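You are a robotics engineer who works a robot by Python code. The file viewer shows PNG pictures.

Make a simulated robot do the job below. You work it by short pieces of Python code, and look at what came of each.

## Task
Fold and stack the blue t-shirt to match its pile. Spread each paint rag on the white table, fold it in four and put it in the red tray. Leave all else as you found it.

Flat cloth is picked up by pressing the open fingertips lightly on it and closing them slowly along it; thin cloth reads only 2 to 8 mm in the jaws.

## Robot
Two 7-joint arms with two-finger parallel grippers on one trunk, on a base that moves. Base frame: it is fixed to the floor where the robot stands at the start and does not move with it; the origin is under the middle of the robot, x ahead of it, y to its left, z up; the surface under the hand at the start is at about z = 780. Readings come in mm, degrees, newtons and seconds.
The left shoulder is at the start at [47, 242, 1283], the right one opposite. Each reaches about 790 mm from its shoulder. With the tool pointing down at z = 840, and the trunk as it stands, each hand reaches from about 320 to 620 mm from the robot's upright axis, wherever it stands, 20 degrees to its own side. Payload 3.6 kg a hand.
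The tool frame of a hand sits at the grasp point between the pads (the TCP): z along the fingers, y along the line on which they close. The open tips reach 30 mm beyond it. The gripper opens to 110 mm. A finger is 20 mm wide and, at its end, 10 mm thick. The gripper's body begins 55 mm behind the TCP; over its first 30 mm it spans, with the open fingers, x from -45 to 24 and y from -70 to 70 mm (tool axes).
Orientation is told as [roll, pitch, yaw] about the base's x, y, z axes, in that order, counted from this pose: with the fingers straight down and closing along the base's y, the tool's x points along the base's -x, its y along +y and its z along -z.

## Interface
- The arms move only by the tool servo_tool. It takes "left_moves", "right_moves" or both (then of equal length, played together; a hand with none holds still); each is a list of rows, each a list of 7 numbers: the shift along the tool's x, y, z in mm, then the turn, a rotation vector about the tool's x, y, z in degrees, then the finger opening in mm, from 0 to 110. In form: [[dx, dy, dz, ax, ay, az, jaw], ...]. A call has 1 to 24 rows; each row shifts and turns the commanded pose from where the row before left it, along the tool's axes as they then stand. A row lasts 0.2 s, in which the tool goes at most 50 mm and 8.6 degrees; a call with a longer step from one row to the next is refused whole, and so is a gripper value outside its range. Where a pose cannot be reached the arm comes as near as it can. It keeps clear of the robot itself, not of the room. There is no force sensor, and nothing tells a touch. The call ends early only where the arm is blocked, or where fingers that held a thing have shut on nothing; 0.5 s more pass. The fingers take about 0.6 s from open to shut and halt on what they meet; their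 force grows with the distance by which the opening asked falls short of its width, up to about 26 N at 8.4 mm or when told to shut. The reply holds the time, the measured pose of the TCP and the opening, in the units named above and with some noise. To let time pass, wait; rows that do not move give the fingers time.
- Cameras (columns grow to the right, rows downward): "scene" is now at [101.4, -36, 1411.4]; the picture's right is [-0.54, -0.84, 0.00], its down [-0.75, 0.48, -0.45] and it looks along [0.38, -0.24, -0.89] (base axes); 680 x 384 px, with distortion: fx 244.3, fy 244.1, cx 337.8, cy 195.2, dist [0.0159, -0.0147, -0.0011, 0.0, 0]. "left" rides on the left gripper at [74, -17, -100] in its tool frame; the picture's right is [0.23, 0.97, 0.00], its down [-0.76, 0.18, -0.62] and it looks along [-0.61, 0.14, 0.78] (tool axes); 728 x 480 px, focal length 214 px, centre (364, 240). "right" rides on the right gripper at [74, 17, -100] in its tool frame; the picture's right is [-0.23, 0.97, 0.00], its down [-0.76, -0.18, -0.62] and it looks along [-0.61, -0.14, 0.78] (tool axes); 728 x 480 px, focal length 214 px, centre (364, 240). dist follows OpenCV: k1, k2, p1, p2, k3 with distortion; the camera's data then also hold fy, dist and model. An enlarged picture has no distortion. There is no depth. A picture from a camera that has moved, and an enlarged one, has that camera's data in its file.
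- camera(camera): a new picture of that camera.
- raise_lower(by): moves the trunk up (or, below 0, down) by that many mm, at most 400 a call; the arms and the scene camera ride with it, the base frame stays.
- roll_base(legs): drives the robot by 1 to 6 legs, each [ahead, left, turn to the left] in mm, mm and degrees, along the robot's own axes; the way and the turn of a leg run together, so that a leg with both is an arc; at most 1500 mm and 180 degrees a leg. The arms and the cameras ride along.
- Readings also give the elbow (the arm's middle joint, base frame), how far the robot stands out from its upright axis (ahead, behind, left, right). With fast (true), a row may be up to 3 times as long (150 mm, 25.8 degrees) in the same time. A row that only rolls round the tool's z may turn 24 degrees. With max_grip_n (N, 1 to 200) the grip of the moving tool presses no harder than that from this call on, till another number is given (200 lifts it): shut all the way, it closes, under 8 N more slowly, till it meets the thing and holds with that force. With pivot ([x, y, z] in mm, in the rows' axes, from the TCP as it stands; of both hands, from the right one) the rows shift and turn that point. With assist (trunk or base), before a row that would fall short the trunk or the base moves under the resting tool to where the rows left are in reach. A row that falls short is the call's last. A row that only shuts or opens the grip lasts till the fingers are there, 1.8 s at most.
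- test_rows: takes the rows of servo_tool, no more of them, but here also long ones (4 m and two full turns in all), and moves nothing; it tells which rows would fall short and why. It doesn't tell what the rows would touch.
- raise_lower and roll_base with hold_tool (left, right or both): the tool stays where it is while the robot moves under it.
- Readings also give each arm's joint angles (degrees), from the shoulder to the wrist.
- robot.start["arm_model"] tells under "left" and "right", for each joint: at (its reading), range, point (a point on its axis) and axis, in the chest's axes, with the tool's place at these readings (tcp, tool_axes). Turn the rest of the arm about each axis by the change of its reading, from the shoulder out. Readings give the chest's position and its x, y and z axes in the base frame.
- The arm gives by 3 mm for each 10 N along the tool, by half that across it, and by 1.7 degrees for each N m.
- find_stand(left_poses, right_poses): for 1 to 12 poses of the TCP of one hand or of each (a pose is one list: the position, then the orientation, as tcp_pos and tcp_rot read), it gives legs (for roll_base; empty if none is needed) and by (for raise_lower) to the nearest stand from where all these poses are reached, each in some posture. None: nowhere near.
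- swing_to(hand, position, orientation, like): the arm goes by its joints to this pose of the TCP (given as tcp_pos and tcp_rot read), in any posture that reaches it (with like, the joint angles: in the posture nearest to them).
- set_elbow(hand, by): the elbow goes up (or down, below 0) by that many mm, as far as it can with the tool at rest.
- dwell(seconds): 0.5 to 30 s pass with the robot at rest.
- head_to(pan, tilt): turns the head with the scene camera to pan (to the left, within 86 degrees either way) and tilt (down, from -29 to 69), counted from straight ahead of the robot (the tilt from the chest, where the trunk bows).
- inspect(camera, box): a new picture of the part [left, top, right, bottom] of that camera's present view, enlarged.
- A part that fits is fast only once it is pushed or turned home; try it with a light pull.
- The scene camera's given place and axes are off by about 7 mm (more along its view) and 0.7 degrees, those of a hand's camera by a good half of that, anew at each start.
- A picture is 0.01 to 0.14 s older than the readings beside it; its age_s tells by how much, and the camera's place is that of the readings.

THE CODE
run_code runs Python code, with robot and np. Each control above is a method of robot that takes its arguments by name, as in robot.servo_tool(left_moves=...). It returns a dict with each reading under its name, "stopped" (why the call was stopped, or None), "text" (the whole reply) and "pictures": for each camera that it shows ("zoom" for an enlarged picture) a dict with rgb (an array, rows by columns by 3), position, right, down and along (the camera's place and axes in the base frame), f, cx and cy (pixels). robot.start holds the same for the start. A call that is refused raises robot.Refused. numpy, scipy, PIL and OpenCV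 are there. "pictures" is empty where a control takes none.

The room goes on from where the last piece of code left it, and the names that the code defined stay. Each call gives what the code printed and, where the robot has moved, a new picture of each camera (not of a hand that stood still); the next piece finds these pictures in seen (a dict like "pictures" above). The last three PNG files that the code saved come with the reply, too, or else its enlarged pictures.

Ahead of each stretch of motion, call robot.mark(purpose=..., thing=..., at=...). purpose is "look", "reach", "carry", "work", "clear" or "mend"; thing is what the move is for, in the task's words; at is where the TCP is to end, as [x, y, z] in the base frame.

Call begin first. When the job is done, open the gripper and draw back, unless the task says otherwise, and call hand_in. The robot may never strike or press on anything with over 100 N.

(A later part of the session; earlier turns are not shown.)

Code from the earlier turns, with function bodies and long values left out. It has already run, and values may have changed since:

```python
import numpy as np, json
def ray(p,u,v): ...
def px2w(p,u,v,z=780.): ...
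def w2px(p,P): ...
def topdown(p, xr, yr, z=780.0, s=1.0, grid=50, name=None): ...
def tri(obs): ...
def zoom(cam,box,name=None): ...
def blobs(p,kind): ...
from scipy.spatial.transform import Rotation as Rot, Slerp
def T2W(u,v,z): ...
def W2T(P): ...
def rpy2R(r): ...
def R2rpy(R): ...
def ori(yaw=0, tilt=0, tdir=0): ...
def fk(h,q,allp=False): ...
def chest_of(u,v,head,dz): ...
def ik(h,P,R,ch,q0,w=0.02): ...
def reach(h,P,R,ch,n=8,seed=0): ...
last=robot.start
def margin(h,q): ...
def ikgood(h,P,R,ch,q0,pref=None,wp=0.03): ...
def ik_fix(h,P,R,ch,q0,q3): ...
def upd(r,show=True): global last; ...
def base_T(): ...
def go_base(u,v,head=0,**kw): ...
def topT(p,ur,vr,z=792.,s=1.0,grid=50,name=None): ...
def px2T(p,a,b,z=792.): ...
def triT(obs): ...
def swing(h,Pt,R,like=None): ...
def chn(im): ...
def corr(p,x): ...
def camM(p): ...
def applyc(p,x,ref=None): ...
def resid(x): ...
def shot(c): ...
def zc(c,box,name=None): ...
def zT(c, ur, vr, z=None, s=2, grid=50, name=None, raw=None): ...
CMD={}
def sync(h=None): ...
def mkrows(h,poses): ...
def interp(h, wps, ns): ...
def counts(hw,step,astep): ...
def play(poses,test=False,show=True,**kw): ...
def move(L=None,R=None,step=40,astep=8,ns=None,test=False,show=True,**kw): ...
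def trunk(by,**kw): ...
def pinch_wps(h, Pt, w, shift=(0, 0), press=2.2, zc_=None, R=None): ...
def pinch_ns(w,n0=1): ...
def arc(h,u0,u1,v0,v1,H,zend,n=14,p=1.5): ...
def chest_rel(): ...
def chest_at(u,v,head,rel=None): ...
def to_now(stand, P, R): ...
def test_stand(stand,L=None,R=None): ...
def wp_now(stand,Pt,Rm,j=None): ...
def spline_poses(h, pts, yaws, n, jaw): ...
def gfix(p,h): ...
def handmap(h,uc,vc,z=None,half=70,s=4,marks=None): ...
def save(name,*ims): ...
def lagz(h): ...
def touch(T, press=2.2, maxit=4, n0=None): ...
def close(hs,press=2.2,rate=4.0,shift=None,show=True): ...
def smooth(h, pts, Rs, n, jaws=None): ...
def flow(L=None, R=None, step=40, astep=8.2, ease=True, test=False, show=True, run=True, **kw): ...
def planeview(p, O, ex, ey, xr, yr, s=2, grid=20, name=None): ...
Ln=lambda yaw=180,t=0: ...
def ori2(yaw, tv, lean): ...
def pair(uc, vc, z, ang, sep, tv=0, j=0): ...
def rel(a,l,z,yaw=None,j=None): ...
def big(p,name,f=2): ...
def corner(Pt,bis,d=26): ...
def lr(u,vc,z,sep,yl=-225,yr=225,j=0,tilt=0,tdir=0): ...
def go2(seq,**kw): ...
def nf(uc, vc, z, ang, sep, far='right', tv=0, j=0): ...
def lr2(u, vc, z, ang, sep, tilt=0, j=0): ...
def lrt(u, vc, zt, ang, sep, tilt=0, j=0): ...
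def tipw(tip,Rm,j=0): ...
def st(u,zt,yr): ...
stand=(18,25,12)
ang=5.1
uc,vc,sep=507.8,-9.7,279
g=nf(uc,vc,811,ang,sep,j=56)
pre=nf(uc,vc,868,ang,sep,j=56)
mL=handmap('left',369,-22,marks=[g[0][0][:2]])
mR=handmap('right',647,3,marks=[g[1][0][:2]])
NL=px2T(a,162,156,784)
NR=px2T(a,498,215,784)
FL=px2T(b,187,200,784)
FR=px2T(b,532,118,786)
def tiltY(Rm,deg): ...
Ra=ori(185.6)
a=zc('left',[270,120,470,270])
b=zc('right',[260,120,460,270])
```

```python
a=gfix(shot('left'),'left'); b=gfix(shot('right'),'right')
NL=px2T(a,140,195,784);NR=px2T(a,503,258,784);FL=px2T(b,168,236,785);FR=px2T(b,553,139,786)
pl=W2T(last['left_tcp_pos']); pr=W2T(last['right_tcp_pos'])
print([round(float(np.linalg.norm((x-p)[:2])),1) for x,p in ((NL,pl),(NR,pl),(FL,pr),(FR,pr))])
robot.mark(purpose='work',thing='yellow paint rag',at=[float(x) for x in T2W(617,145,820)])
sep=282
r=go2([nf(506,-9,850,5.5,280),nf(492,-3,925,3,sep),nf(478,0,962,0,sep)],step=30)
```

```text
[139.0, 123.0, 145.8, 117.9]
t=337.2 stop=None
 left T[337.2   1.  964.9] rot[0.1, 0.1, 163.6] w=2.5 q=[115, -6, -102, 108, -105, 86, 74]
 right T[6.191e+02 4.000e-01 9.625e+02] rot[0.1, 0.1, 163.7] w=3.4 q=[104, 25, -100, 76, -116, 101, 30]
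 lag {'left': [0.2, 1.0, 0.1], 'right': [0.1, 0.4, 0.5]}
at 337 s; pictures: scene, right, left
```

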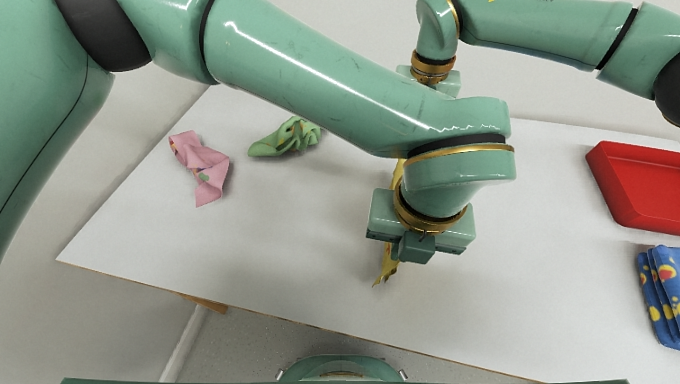

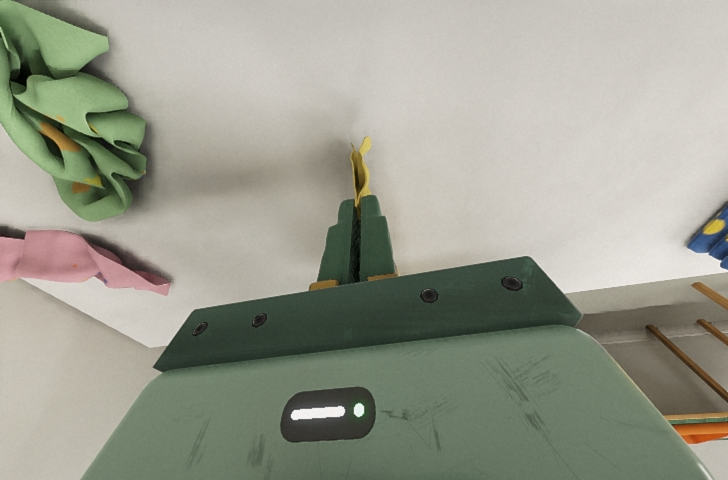

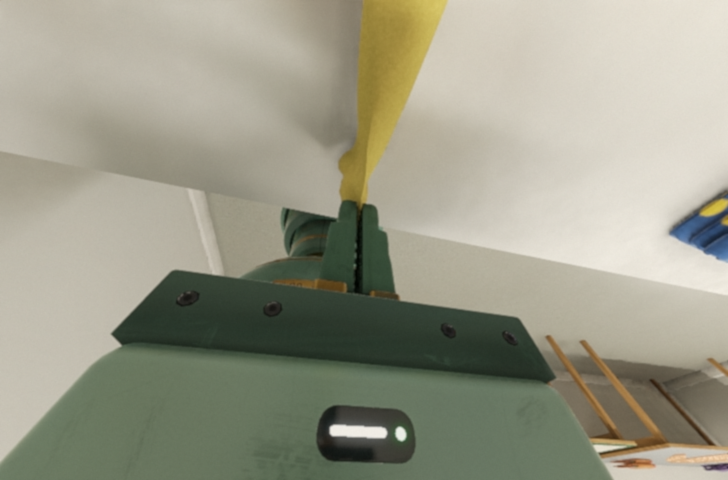

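```python
r=go2([nf(478,70,890,0,sep),nf(478,125,835,0,sep),nf(478,142,821,0,sep)],step=26)
q=zT('scene',(280,680),(-80,240),s=2,name='m.png',raw='q.png')
```

```text
t=341.9 stop=None
 left T[336.4 142.4 823.6] rot[0.2, 0.1, 163.6] w=2.5 q=[103, 14, -123, 120, -125, 71, 78]
 right T[618.6 142.7 821.6] rot[0.1, 0.1, 163.4] w=3.4 q=[86, -10, -100, 27, -116, 89, 24]
 lag {'left': [-0.6, 0.4, -0.2], 'right': [-0.4, 0.7, 0.6]}
at 342 s; pictures: scene, right, left, q.png, m.png
```

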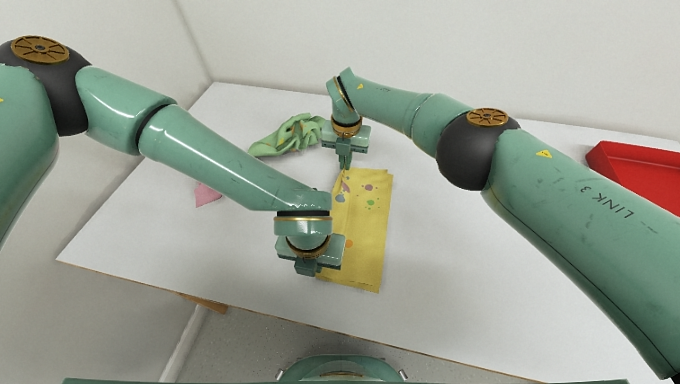

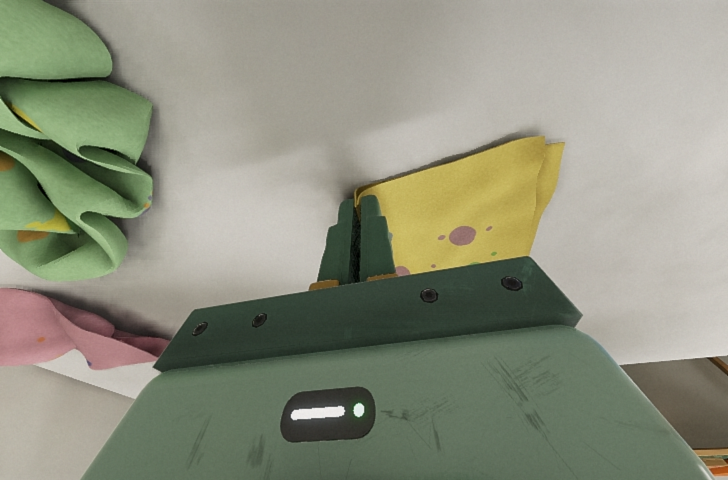

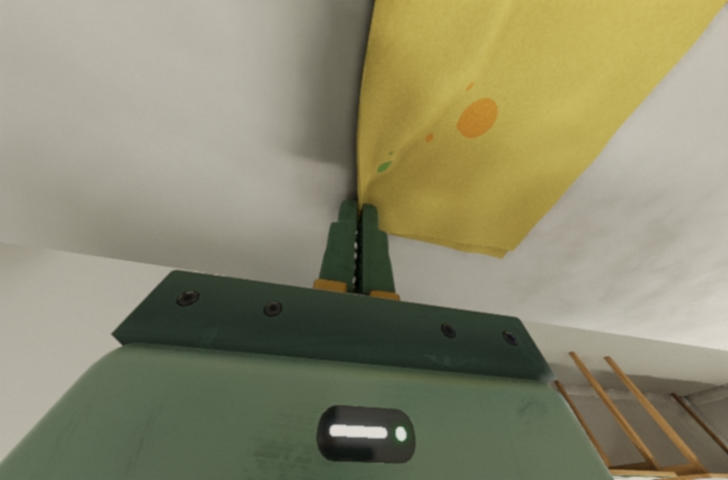

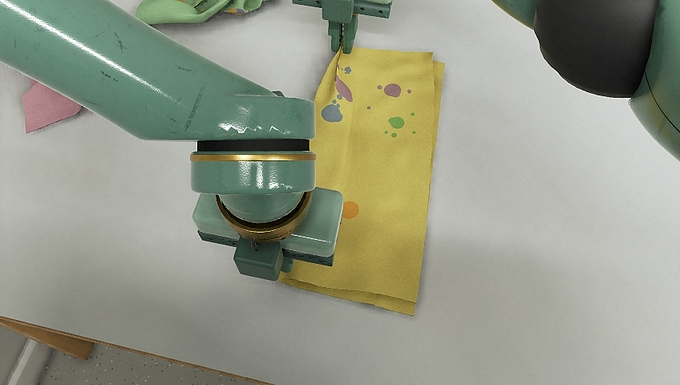

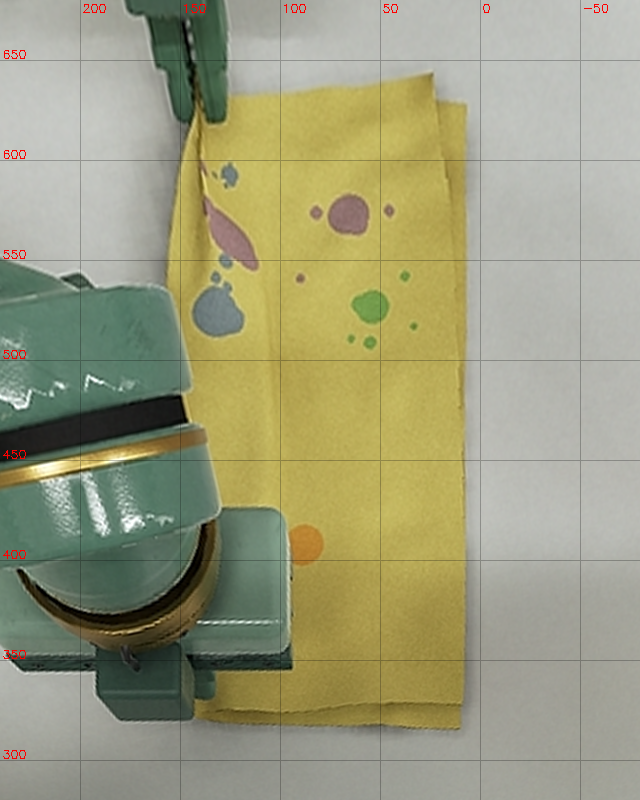

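```python
robot.mark(purpose='clear',thing='yellow paint rag',at=[float(x) for x in T2W(600,130,870)])
seq=[nf(478,144,819,0,sep),nf(478,155,819,0,sep,j=24),nf(478,176,820,0,sep,j=26),nf(478,181,840,0,sep,j=30)]
Lw=[w[0] for w in seq]+[((345,200,885),ori(-165),44)]
Rw=[w[1] for w in seq]+[((605,110,885),ori(160),44)]
r=move(L=Lw,R=Rw,ns=[1,3,2,1,3])
q=zT('scene',(280,680),(-80,240),s=2,name='m.png',raw='q.png')
```

```text
t=344.2 stop=None
 left T[337.3 166.6 821.7] rot[0.2, 0.1, 163.6] w=24.5 q=[104, 18, -125, 122, -126, 70, 76]
 right T[617.4 155.1 819.6] rot[0.0, 0.3, 163.4] w=25.3 q=[86, -21, -124, 7, -89, 88, 15]
 lag {'left': [-7.7, -33.4, -63.3], 'right': [12.4, 45.1, -65.4]}
at 344 s; pictures: scene, right, left, q.png, m.png
```

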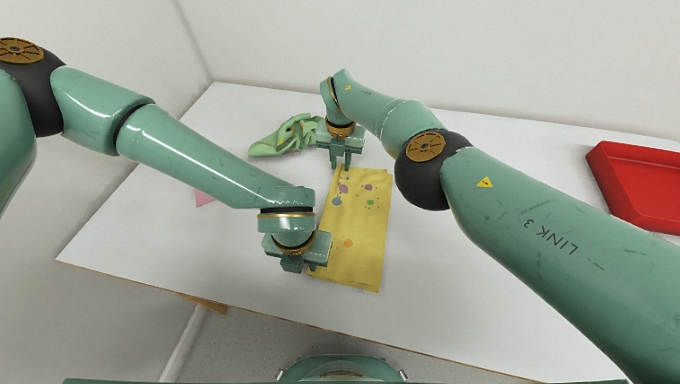

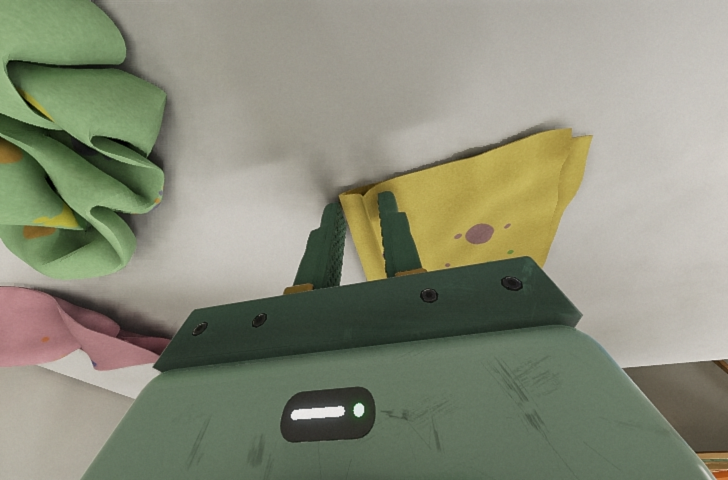

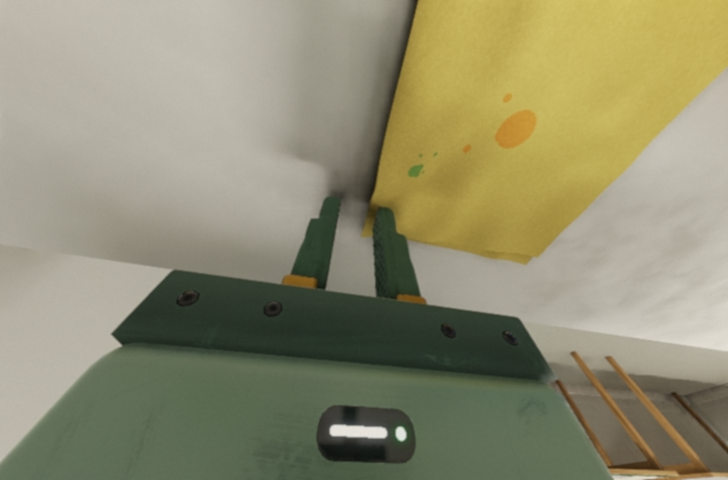

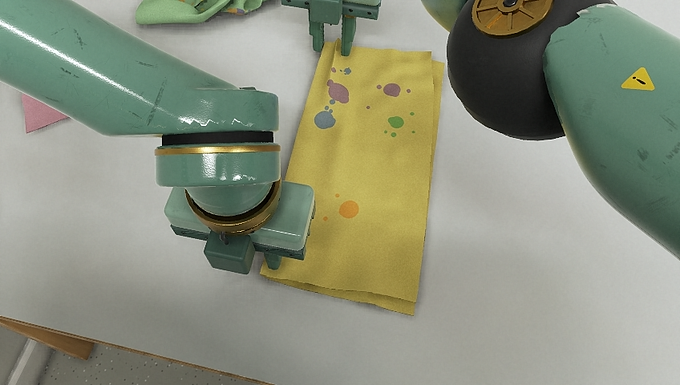

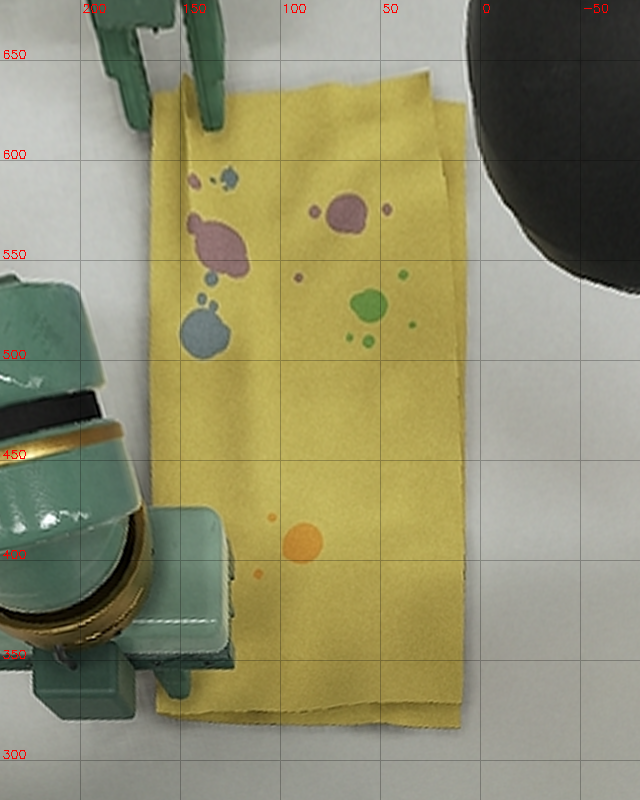

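```python
print(last['text'][:500])
sync(); CMD['left'][2]=25; CMD['right'][2]=25
def play(poses,test=False,show=True,**kw):
    n=len(next(iter(poses.values())))
    if test:
        k=int(np.ceil(n/24)); idx=list(range(k-1,n,k))
        if idx[-1]!=n-1: idx.append(n-1)
        r=robot.test_rows(**{h+'_moves':mkrows(h,[p[i] for i in idx][-24:]) for h,p in poses.items()}); print(r['text']); return r
    for s0 in range(0,n,24):
        r=robot.servo_tool(**{h+'_moves':mkrows(h,p[s0:s0+24]) for h,p in poses.items()},**kw); upd(r,False)
        for h,p in poses.items(): CMD[h]=list(p[min(s0+24,n)-1])
        off=max(np.linalg.norm(np.array(r[h+'_tcp_pos'])-CMD[h][0]) for h in poses)
        if r['stopped'] or off>12:
            print('STOPPED',r['stopped'],'|',r['text'][:400]); sync(); break
    if show:
        upd(r); print(' lag',{h:W2T(np.array(r[h+'_tcp_pos'])-CMD[h][0]).round(1).tolist() for h in poses})
    return r
pre=lr2(474,92,866,0,118,j=56)
Lw=[((338,170,850),ori(-178),28),((360,190,878),ori(-160),40),((425,178,880),ori(-120),52),pre[0]]
Rw=[((611,152,850),ori(178),28),((595,105,878),ori(158),40),((540,36,880),ori(115),52),pre[1]]
robot.mark(purpose='reach',thing='yellow paint rag',at=[float(x) for x in T2W(474,33,812)])
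r=flow(L=Lw,R=Rw,test=True)
```

```text
time: 344.2
left_tcp_pos: [370.7, 63.9, 821.7]
left_tcp_rot: [0.2, 0.1, 163.6]
left_width: 24.5
left_joint angles: [103.5, 17.9, -124.9, 121.9, -125.5, 69.9, 76.3]
left_elbow: [435.1, 302.0, 1164.0]
right_tcp_pos: [636.0, -26.6, 819.6]
right_tcp_rot: [0.0, 0.3, 163.4]
right_width: 25.3
right_joint angles: [85.9, -21.2, -123.6, 7.2, -89.0, 87.5, 14.8]
right_elbow: [366.9, -115.1, 1077.9]
right hand out of reach, approached as far as the arm can: row 5 (row 5: the arm is stretched; short by 12.0 m
every row is in reach
t=347.5 stop=None
 left T[474.2 150.4 868.3] rot[-0.3, 0.1, -106.7] w=55.7 q=[100, 14, -109, 93, -114, 84, 132]
 right T[474.6  32.6 866.2] rot[0.3, 0.0, 73.5] w=55.5 q=[112, 20, -125, 105, -104, 68, 164]
 lag {'left': [0.2, -0.6, -0.5], 'right': [0.6, -0.4, 0.2]}
at 347 s; pictures: scene, right, left
```

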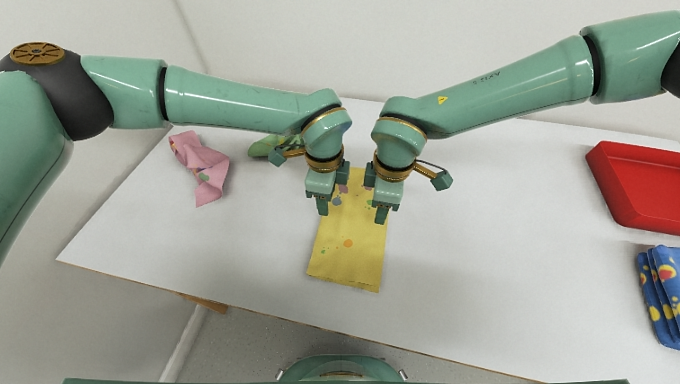

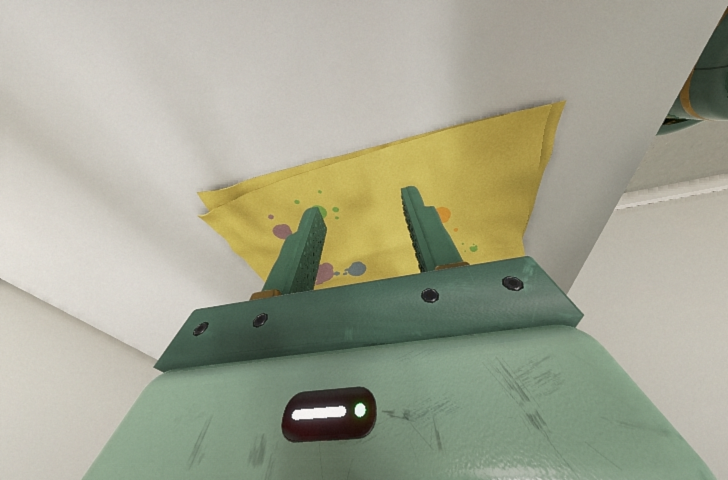

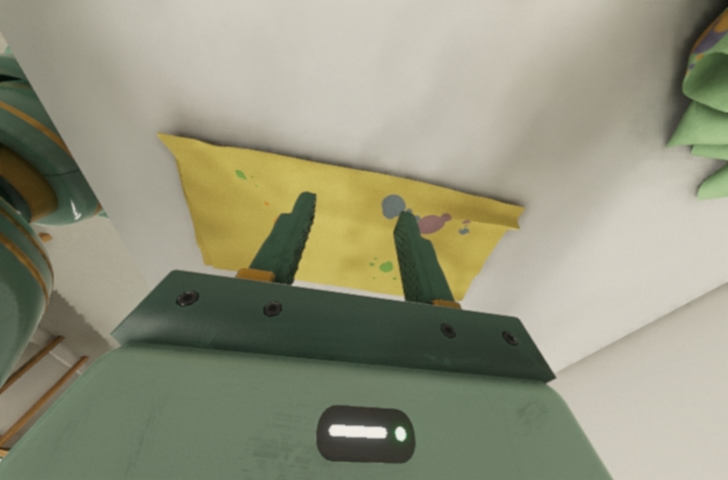

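```python
a=gfix(zT('left',(300,660),(-20,200),z=788,s=1,grid=0),'left'); b=gfix(zT('right',(300,660),(-20,200),z=785,s=1,grid=0),'right')
save('h.png',topT(a,(300,660),(-20,200),788,2.5,20),topT(b,(300,660),(-20,200),785,2.5,20))
zc('left',[400,170,560,280],'a.png')
print([j['range'] for j in robot.start['arm_model']['right']['joints']] if 'joints' in robot.start['arm_model']['right'] else robot.start['arm_model']['right'])
```

```text
{'at': [8.9, 49.07, 4.56, 122.62, 163.57, 163.37, 130.33], 'range': [[-66.0, 170.0], [-23.0, 147.0], [-147.0, 147.0], [2.0, 144.0], [-164.0, 164.0], [-164.0, 164.0], [-172.0, 172.0]], 'point': [[19.5, -173.5, 0.3], [19.5, -241.5, 0.3], [29.0, -312.2, -60.3], [79.6, -478.8, -195.4], [168.1, -464.6, -159.2], [318.3, -393.5, -55.5], [322.6, -393.6, -110.4]], 'axis': [[0.0, -1.0, 0.0002], [-0.9879, 0.0, -0.1551], [0.1016, -0.7556, -0.6471], [-0.1954, -0.6529, 0.7318], [0.7669, 0.3634, 0.529], [0.6956, 0.5614, -0.4484], [0.0781, -0.0021, -0.9969]], 'slides': [False, False, False, False, False, False, False], 'tcp': [333.2, -393.9, -245.0], 'tool_axes': [[-0.9969, -0.0031, -0.0781], [-0.0029, 1.0, -0.0024], [0.0781, -0.0021, -0.9969]]}
at 347 s; pictures: h.png, a.png
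```

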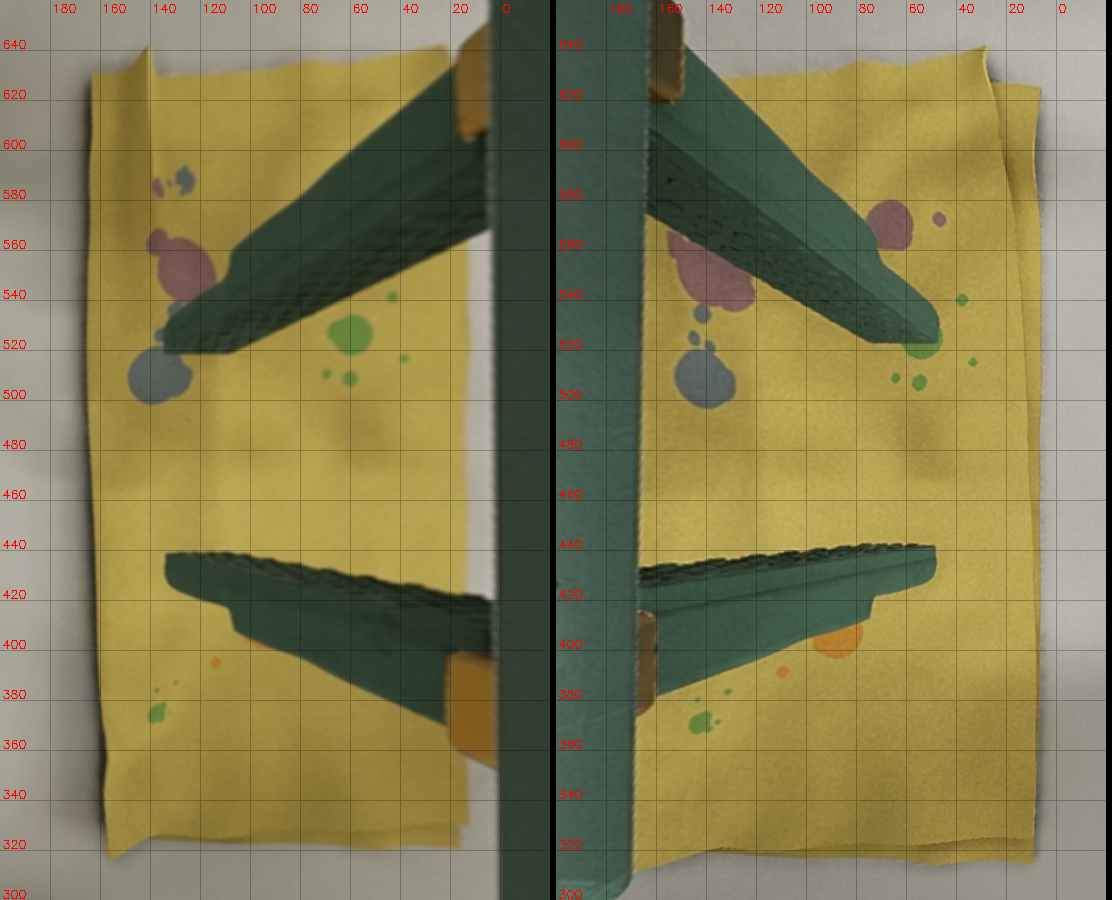

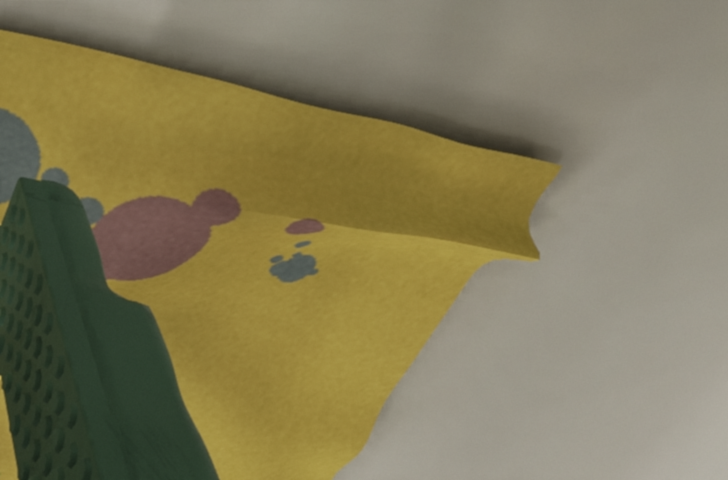

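```python
z=touch({'left':(481,151.5,814.3,ori(-90),56),'right':(481,33.5,811.7,tiltY(ori(90),-0.4),56)},press=2.6)
r=close(['left','right'],press=2.8)
a=zc('left',[270,120,470,270]); b=zc('right',[260,120,460,270]); save('h.png',a['rgb'],b['rgb'])
```

```text
z {'left': 814.5, 'right': 811.1} lag {'left': np.float64(3.2), 'right': np.float64(2.4)}
t=359.0 stop=None
 left T[480.8 150.8 814.6] rot[0.2, 0.1, -106.8] w=8.0 q=[94, 12, -112, 87, -117, 79, 132]
 right T[480.6  33.4 811. ] rot[0.5, 0.0, 73.5] w=4.4 q=[101, 20, -121, 99, -113, 70, 162]
 lag {'left': [-0.2, -0.7, 2.0], 'right': [-0.4, -0.1, 1.8]}
at 359 s; pictures: scene, right, left, h.png
```

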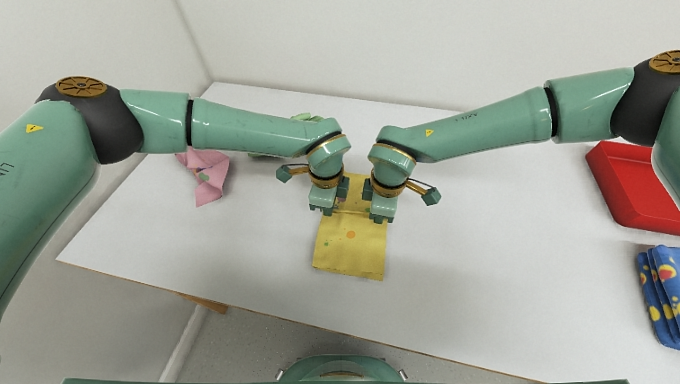

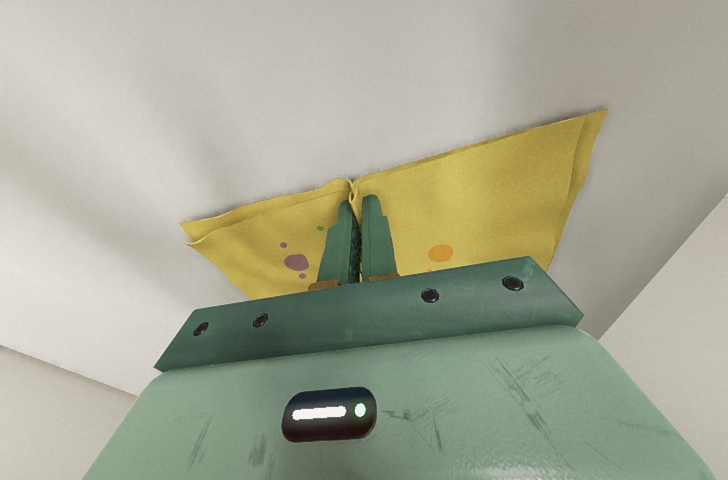

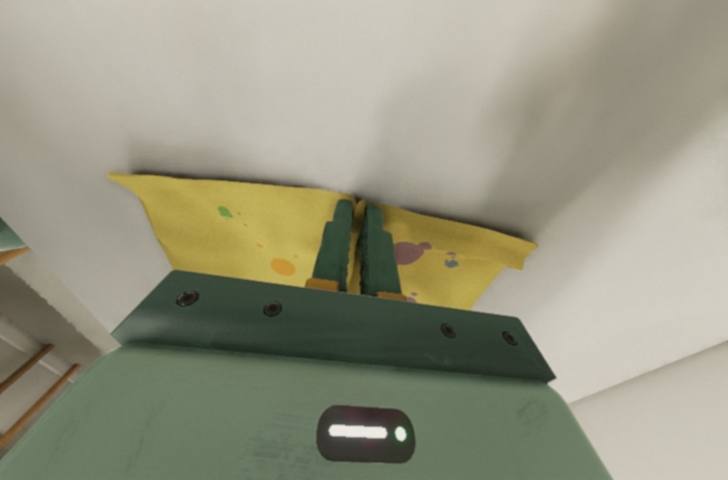

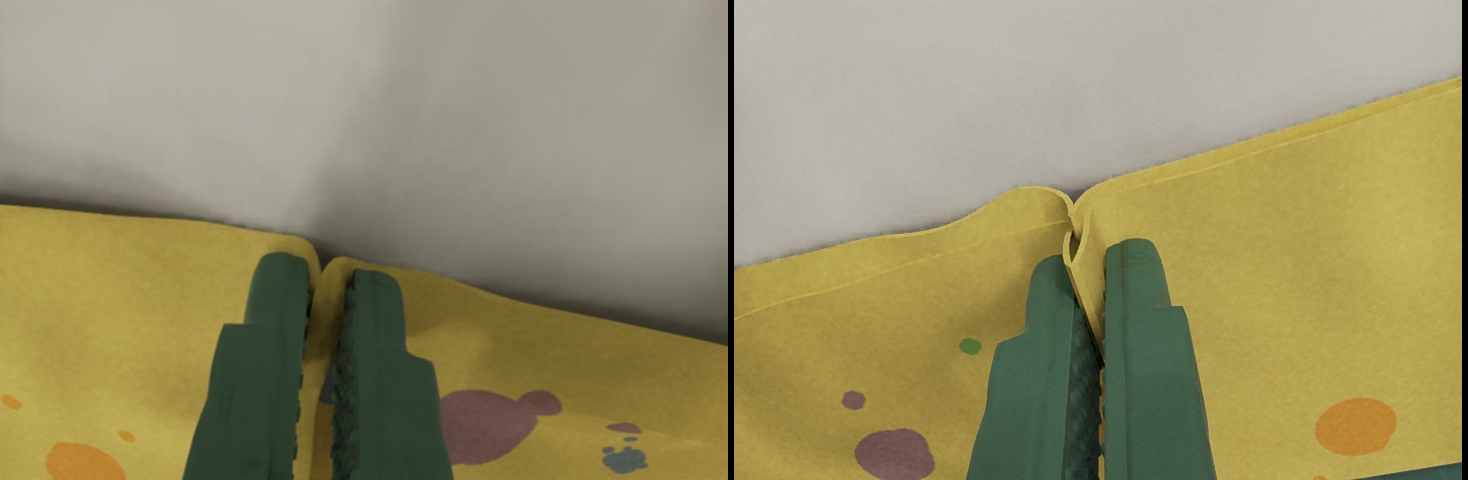

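```python
robot.mark(purpose='work',thing='yellow paint rag',at=[float(x) for x in T2W(481,33,990)])
sep=119
r=go2([lr2(481,92,850,0,118),lr2(481,92,995,0,sep)],step=30)
a=zc('left',[270,80,470,230]); b=zc('right',[260,80,460,230]); save('h.png',a['rgb'],b['rgb'])
q=zc('scene',[280,130,440,260],'q.png')
```

```text
t=361.1 stop=None
 left T[481.4 150.2 997.8] rot[0.2, 0.2, -106.8] w=3.6 q=[114, 15, -103, 94, -106, 96, 125]
 right T[481.4  31.9 995.7] rot[0.1, -0.1, 73.6] w=4.4 q=[122, 25, -112, 107, -99, 86, 152]
 lag {'left': [0.4, -1.3, 0.0], 'right': [0.4, -0.6, 0.7]}
at 363 s; pictures: scene, right, left, h.png, q.png
```

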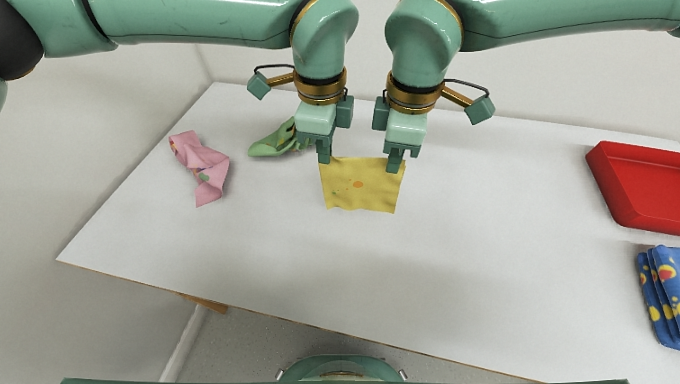

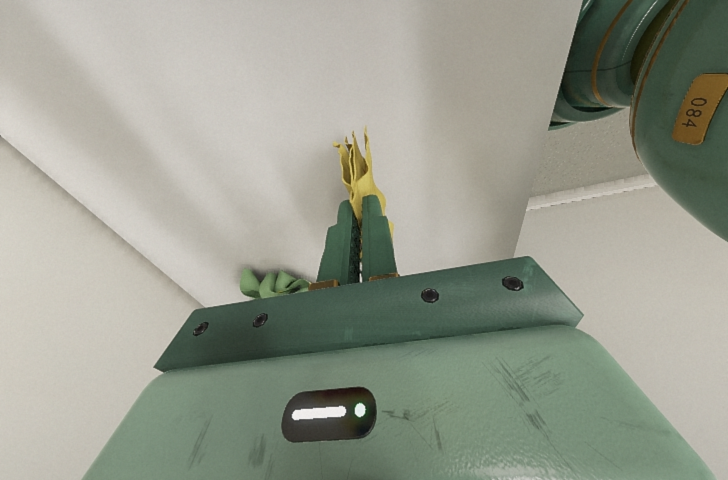

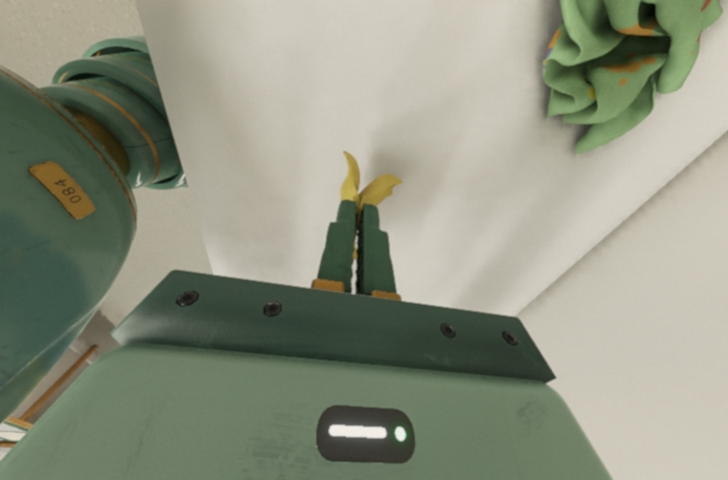

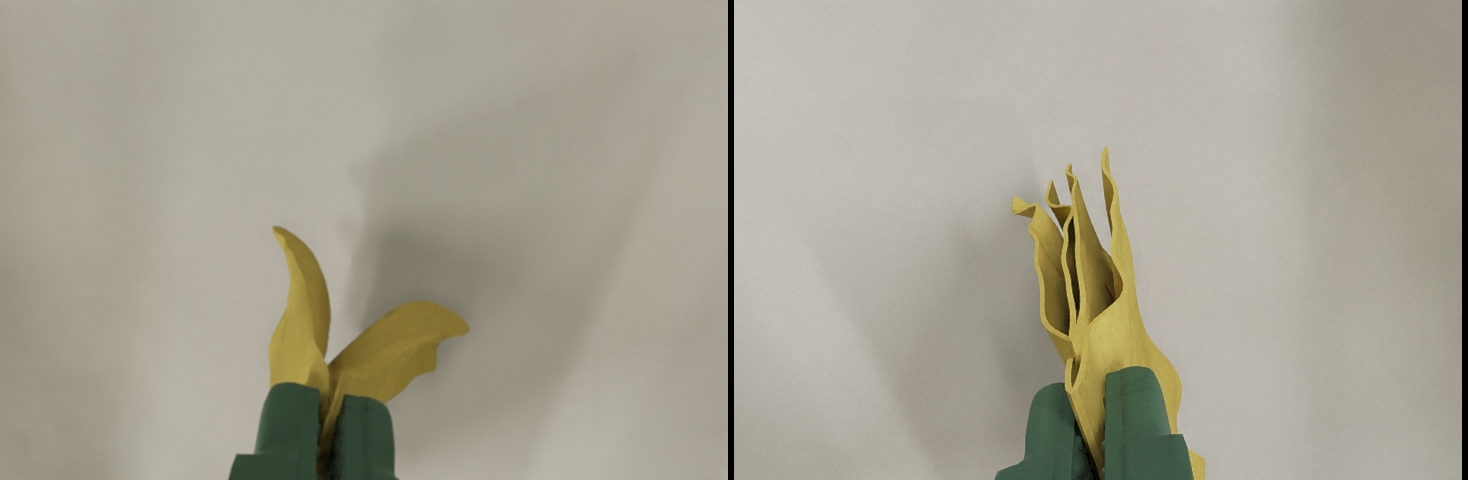

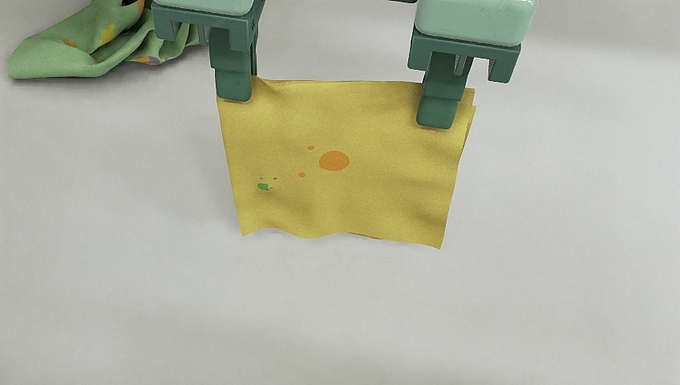

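```python
stand=(20,-600,-7); vc=-714
seqT=[lrt(750,vc,1000,0,sep,30),lrt(784,vc,945,0,sep,36),lrt(770,vc,918,0,sep,35),lrt(705,vc,857,0,sep,26),lrt(655,vc,810,0,sep,17),lrt(640,vc,798,0,sep,15)]
pre=lrt(690,vc,1030,0,sep,20)
test_stand(stand,L=[(w[0][0],w[0][1]) for w in [pre]+seqT],R=[(w[1][0],w[1][1]) for w in [pre]+seqT])
robot.mark(purpose='carry',thing='yellow paint rag',at=[float(x) for x in T2W(*seqT[-1][1][0])])
r=flow(L=[wp_now(stand,*pre[0])],R=[wp_now(stand,*pre[1])],test=True,step=30)
if r: 
    go_base(*stand); sync()
    q=zT('scene',(480,900),(-900,-440),z=786,s=2,name='m.png')
```

```text
every row is in reach
every row is in reach
t=365.7 stop=None
 left T[ 663.9  182.7 1060.9] rot[19.8, 0.4, -88.0] w=3.6 q=[115, -1, -105, 48, -113, 93, 118]
 right T[ 703.1   71.4 1058.3] rot[-19.7, -0.2, 92.4] w=4.4 q=[118, 11, -112, 57, -100, 82, 103]
 lag {'left': [0.6, -2.3, -0.1], 'right': [1.5, -0.9, 0.1]}
t=370.1 stop=None
 left T[ 683.3 -650.2 1061. ] rot[19.9, 0.4, -106.4] w=3.6 q=[115, -1, -105, 48, -113, 93, 118]
 right T[ 684.9 -768.4 1058.2] rot[-19.7, -0.2, 74.1] w=4.4 q=[118, 11, -112, 57, -100, 82, 104]
base [  25.3 -595.7   -6.5] [710.0, 320.0, 300.0, 360.0]
at 371 s; pictures: scene, right, left, m.png
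```

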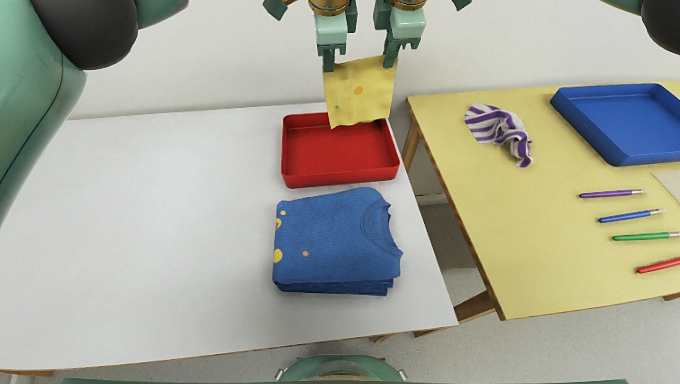

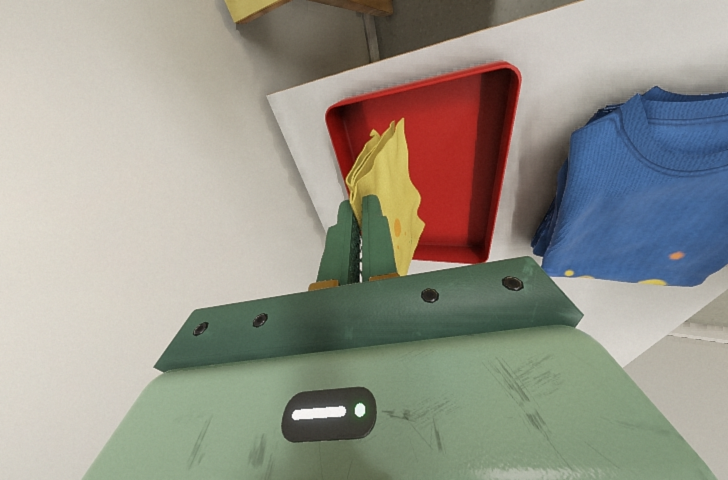

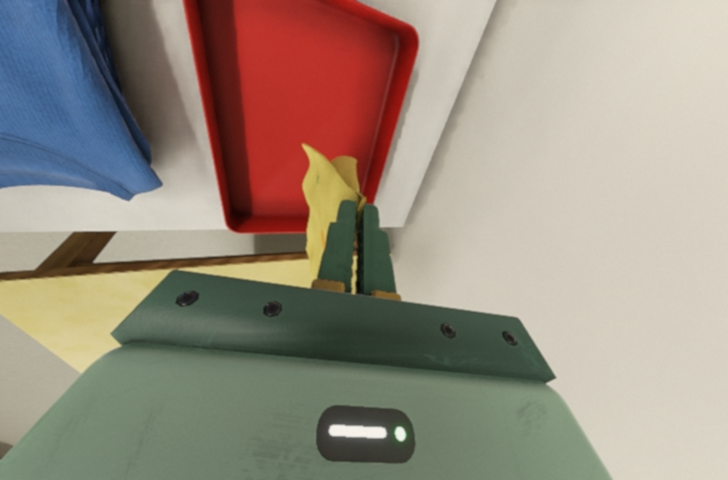

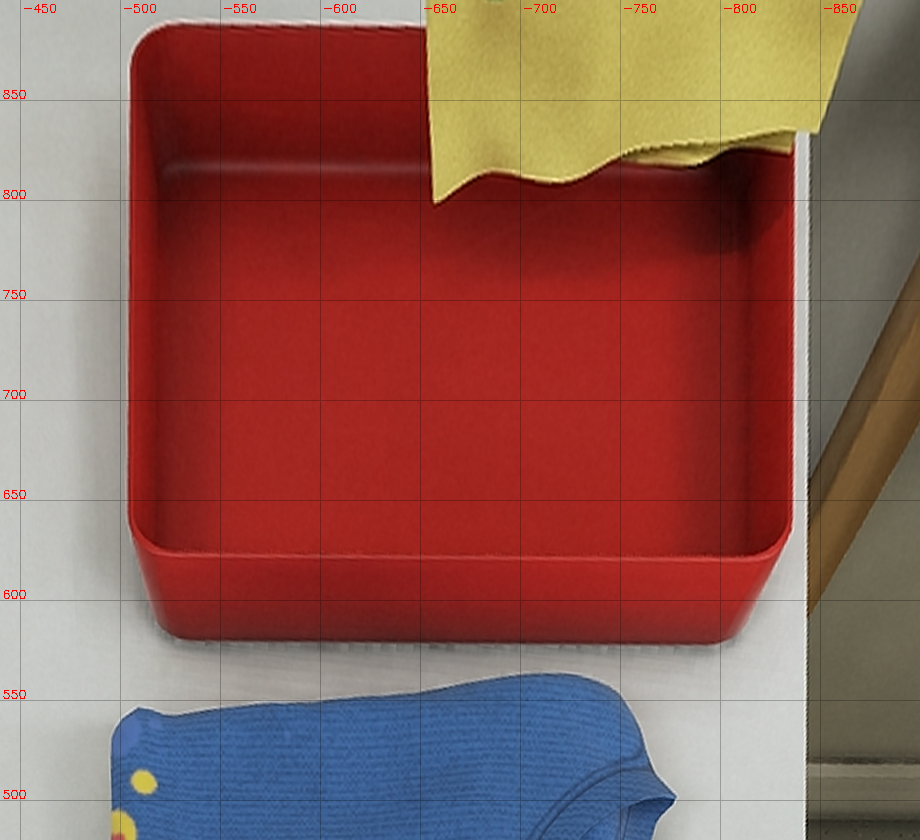

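```python
r=go2(seqT,step=26,test=True)
b=zc('right',[200,40,520,260]); a=zc('left',[220,60,540,280]); save('h.png',a['rgb'],b['rgb'])
q=zT('scene',(560,860),(-860,-560),z=792,s=3,name='m.png')
```

```text
every row is in reach
t=374.8 stop=None
 left T[ 631.9 -654.7  830. ] rot[15.3, 0.0, -106.6] w=3.6 q=[92, 0, -110, 56, -121, 74, 138]
 right T[ 631.4 -772.7  826.8] rot[-15.2, -0.1, 73.7] w=4.4 q=[97, 15, -117, 67, -111, 62, 124]
 lag {'left': [-0.4, -0.2, 0.2], 'right': [-0.9, 0.8, -0.2]}
at 375 s; pictures: scene, right, left, h.png, m.png
```

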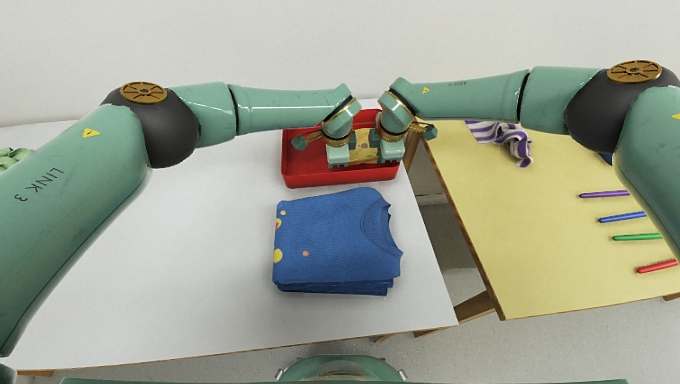

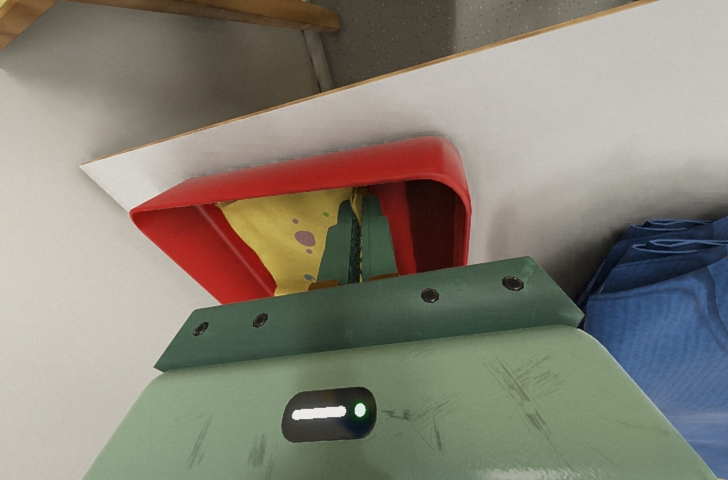

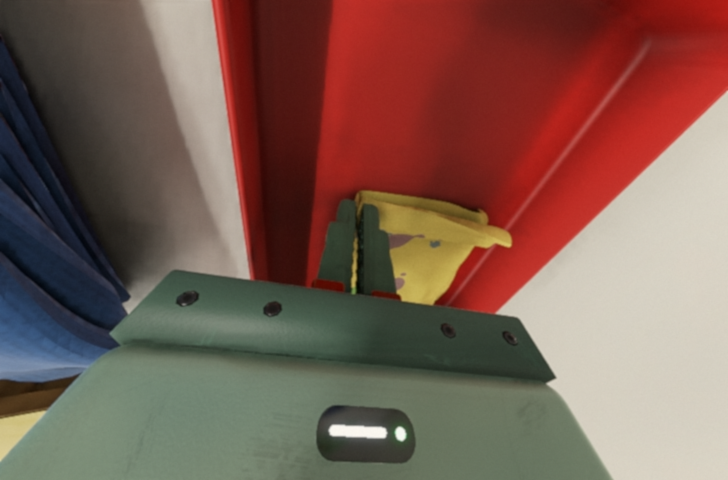

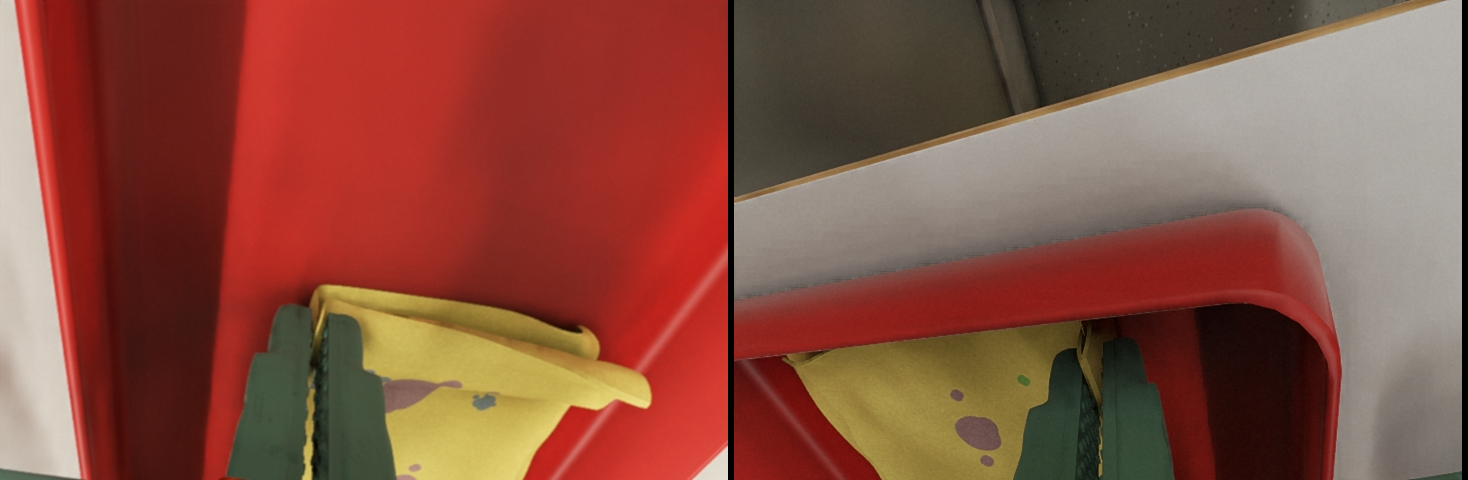

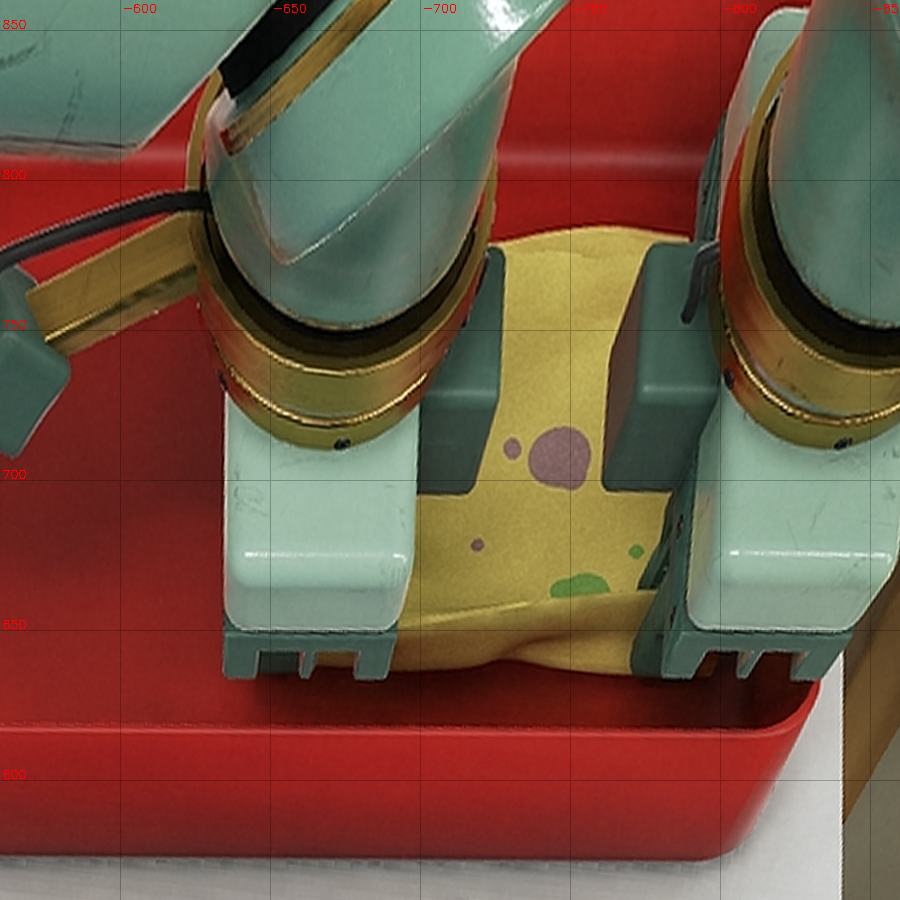

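```python
robot.mark(purpose='clear',thing='yellow paint rag',at=[float(x) for x in T2W(560,-790,950)])
seq=[lrt(634,vc,799,0,sep,11,24),lrt(620,vc,806,0,sep,3,26),lrt(619,vc,830,0,sep,2,26),lrt(612,vc,880,0,sep,0,30)]
Lw=[w[0] for w in seq]+[((560,-590,960),ori(-110),36)]
Rw=[w[1] for w in seq]+[((560,-800,960),ori(110),36)]
r=move(L=Lw,R=Rw,ns=[3,2,1,2,3])
q=zT('scene',(560,860),(-860,-560),z=795,s=3,name='m.png')
b=zc('right',[120,40,440,260]); a=zc('left',[330,60,650,280]); save('h.png',a['rgb'],b['rgb'])
```

```text
t=377.6 stop=None
 left T[ 560.3 -589.5  959.4] rot[0.2, 0.0, -126.3] w=36.5 q=[109, 18, -106, 84, -108, 93, 113]
 right T[ 560.  -799.4  959.9] rot[-0.3, 0.0, 93.4] w=36.3 q=[116, 24, -117, 84, -97, 85, 92]
 lag {'left': [0.3, 0.5, -0.6], 'right': [-0.0, 0.6, -0.1]}
at 378 s; pictures: scene, right, left, m.png, h.png
```

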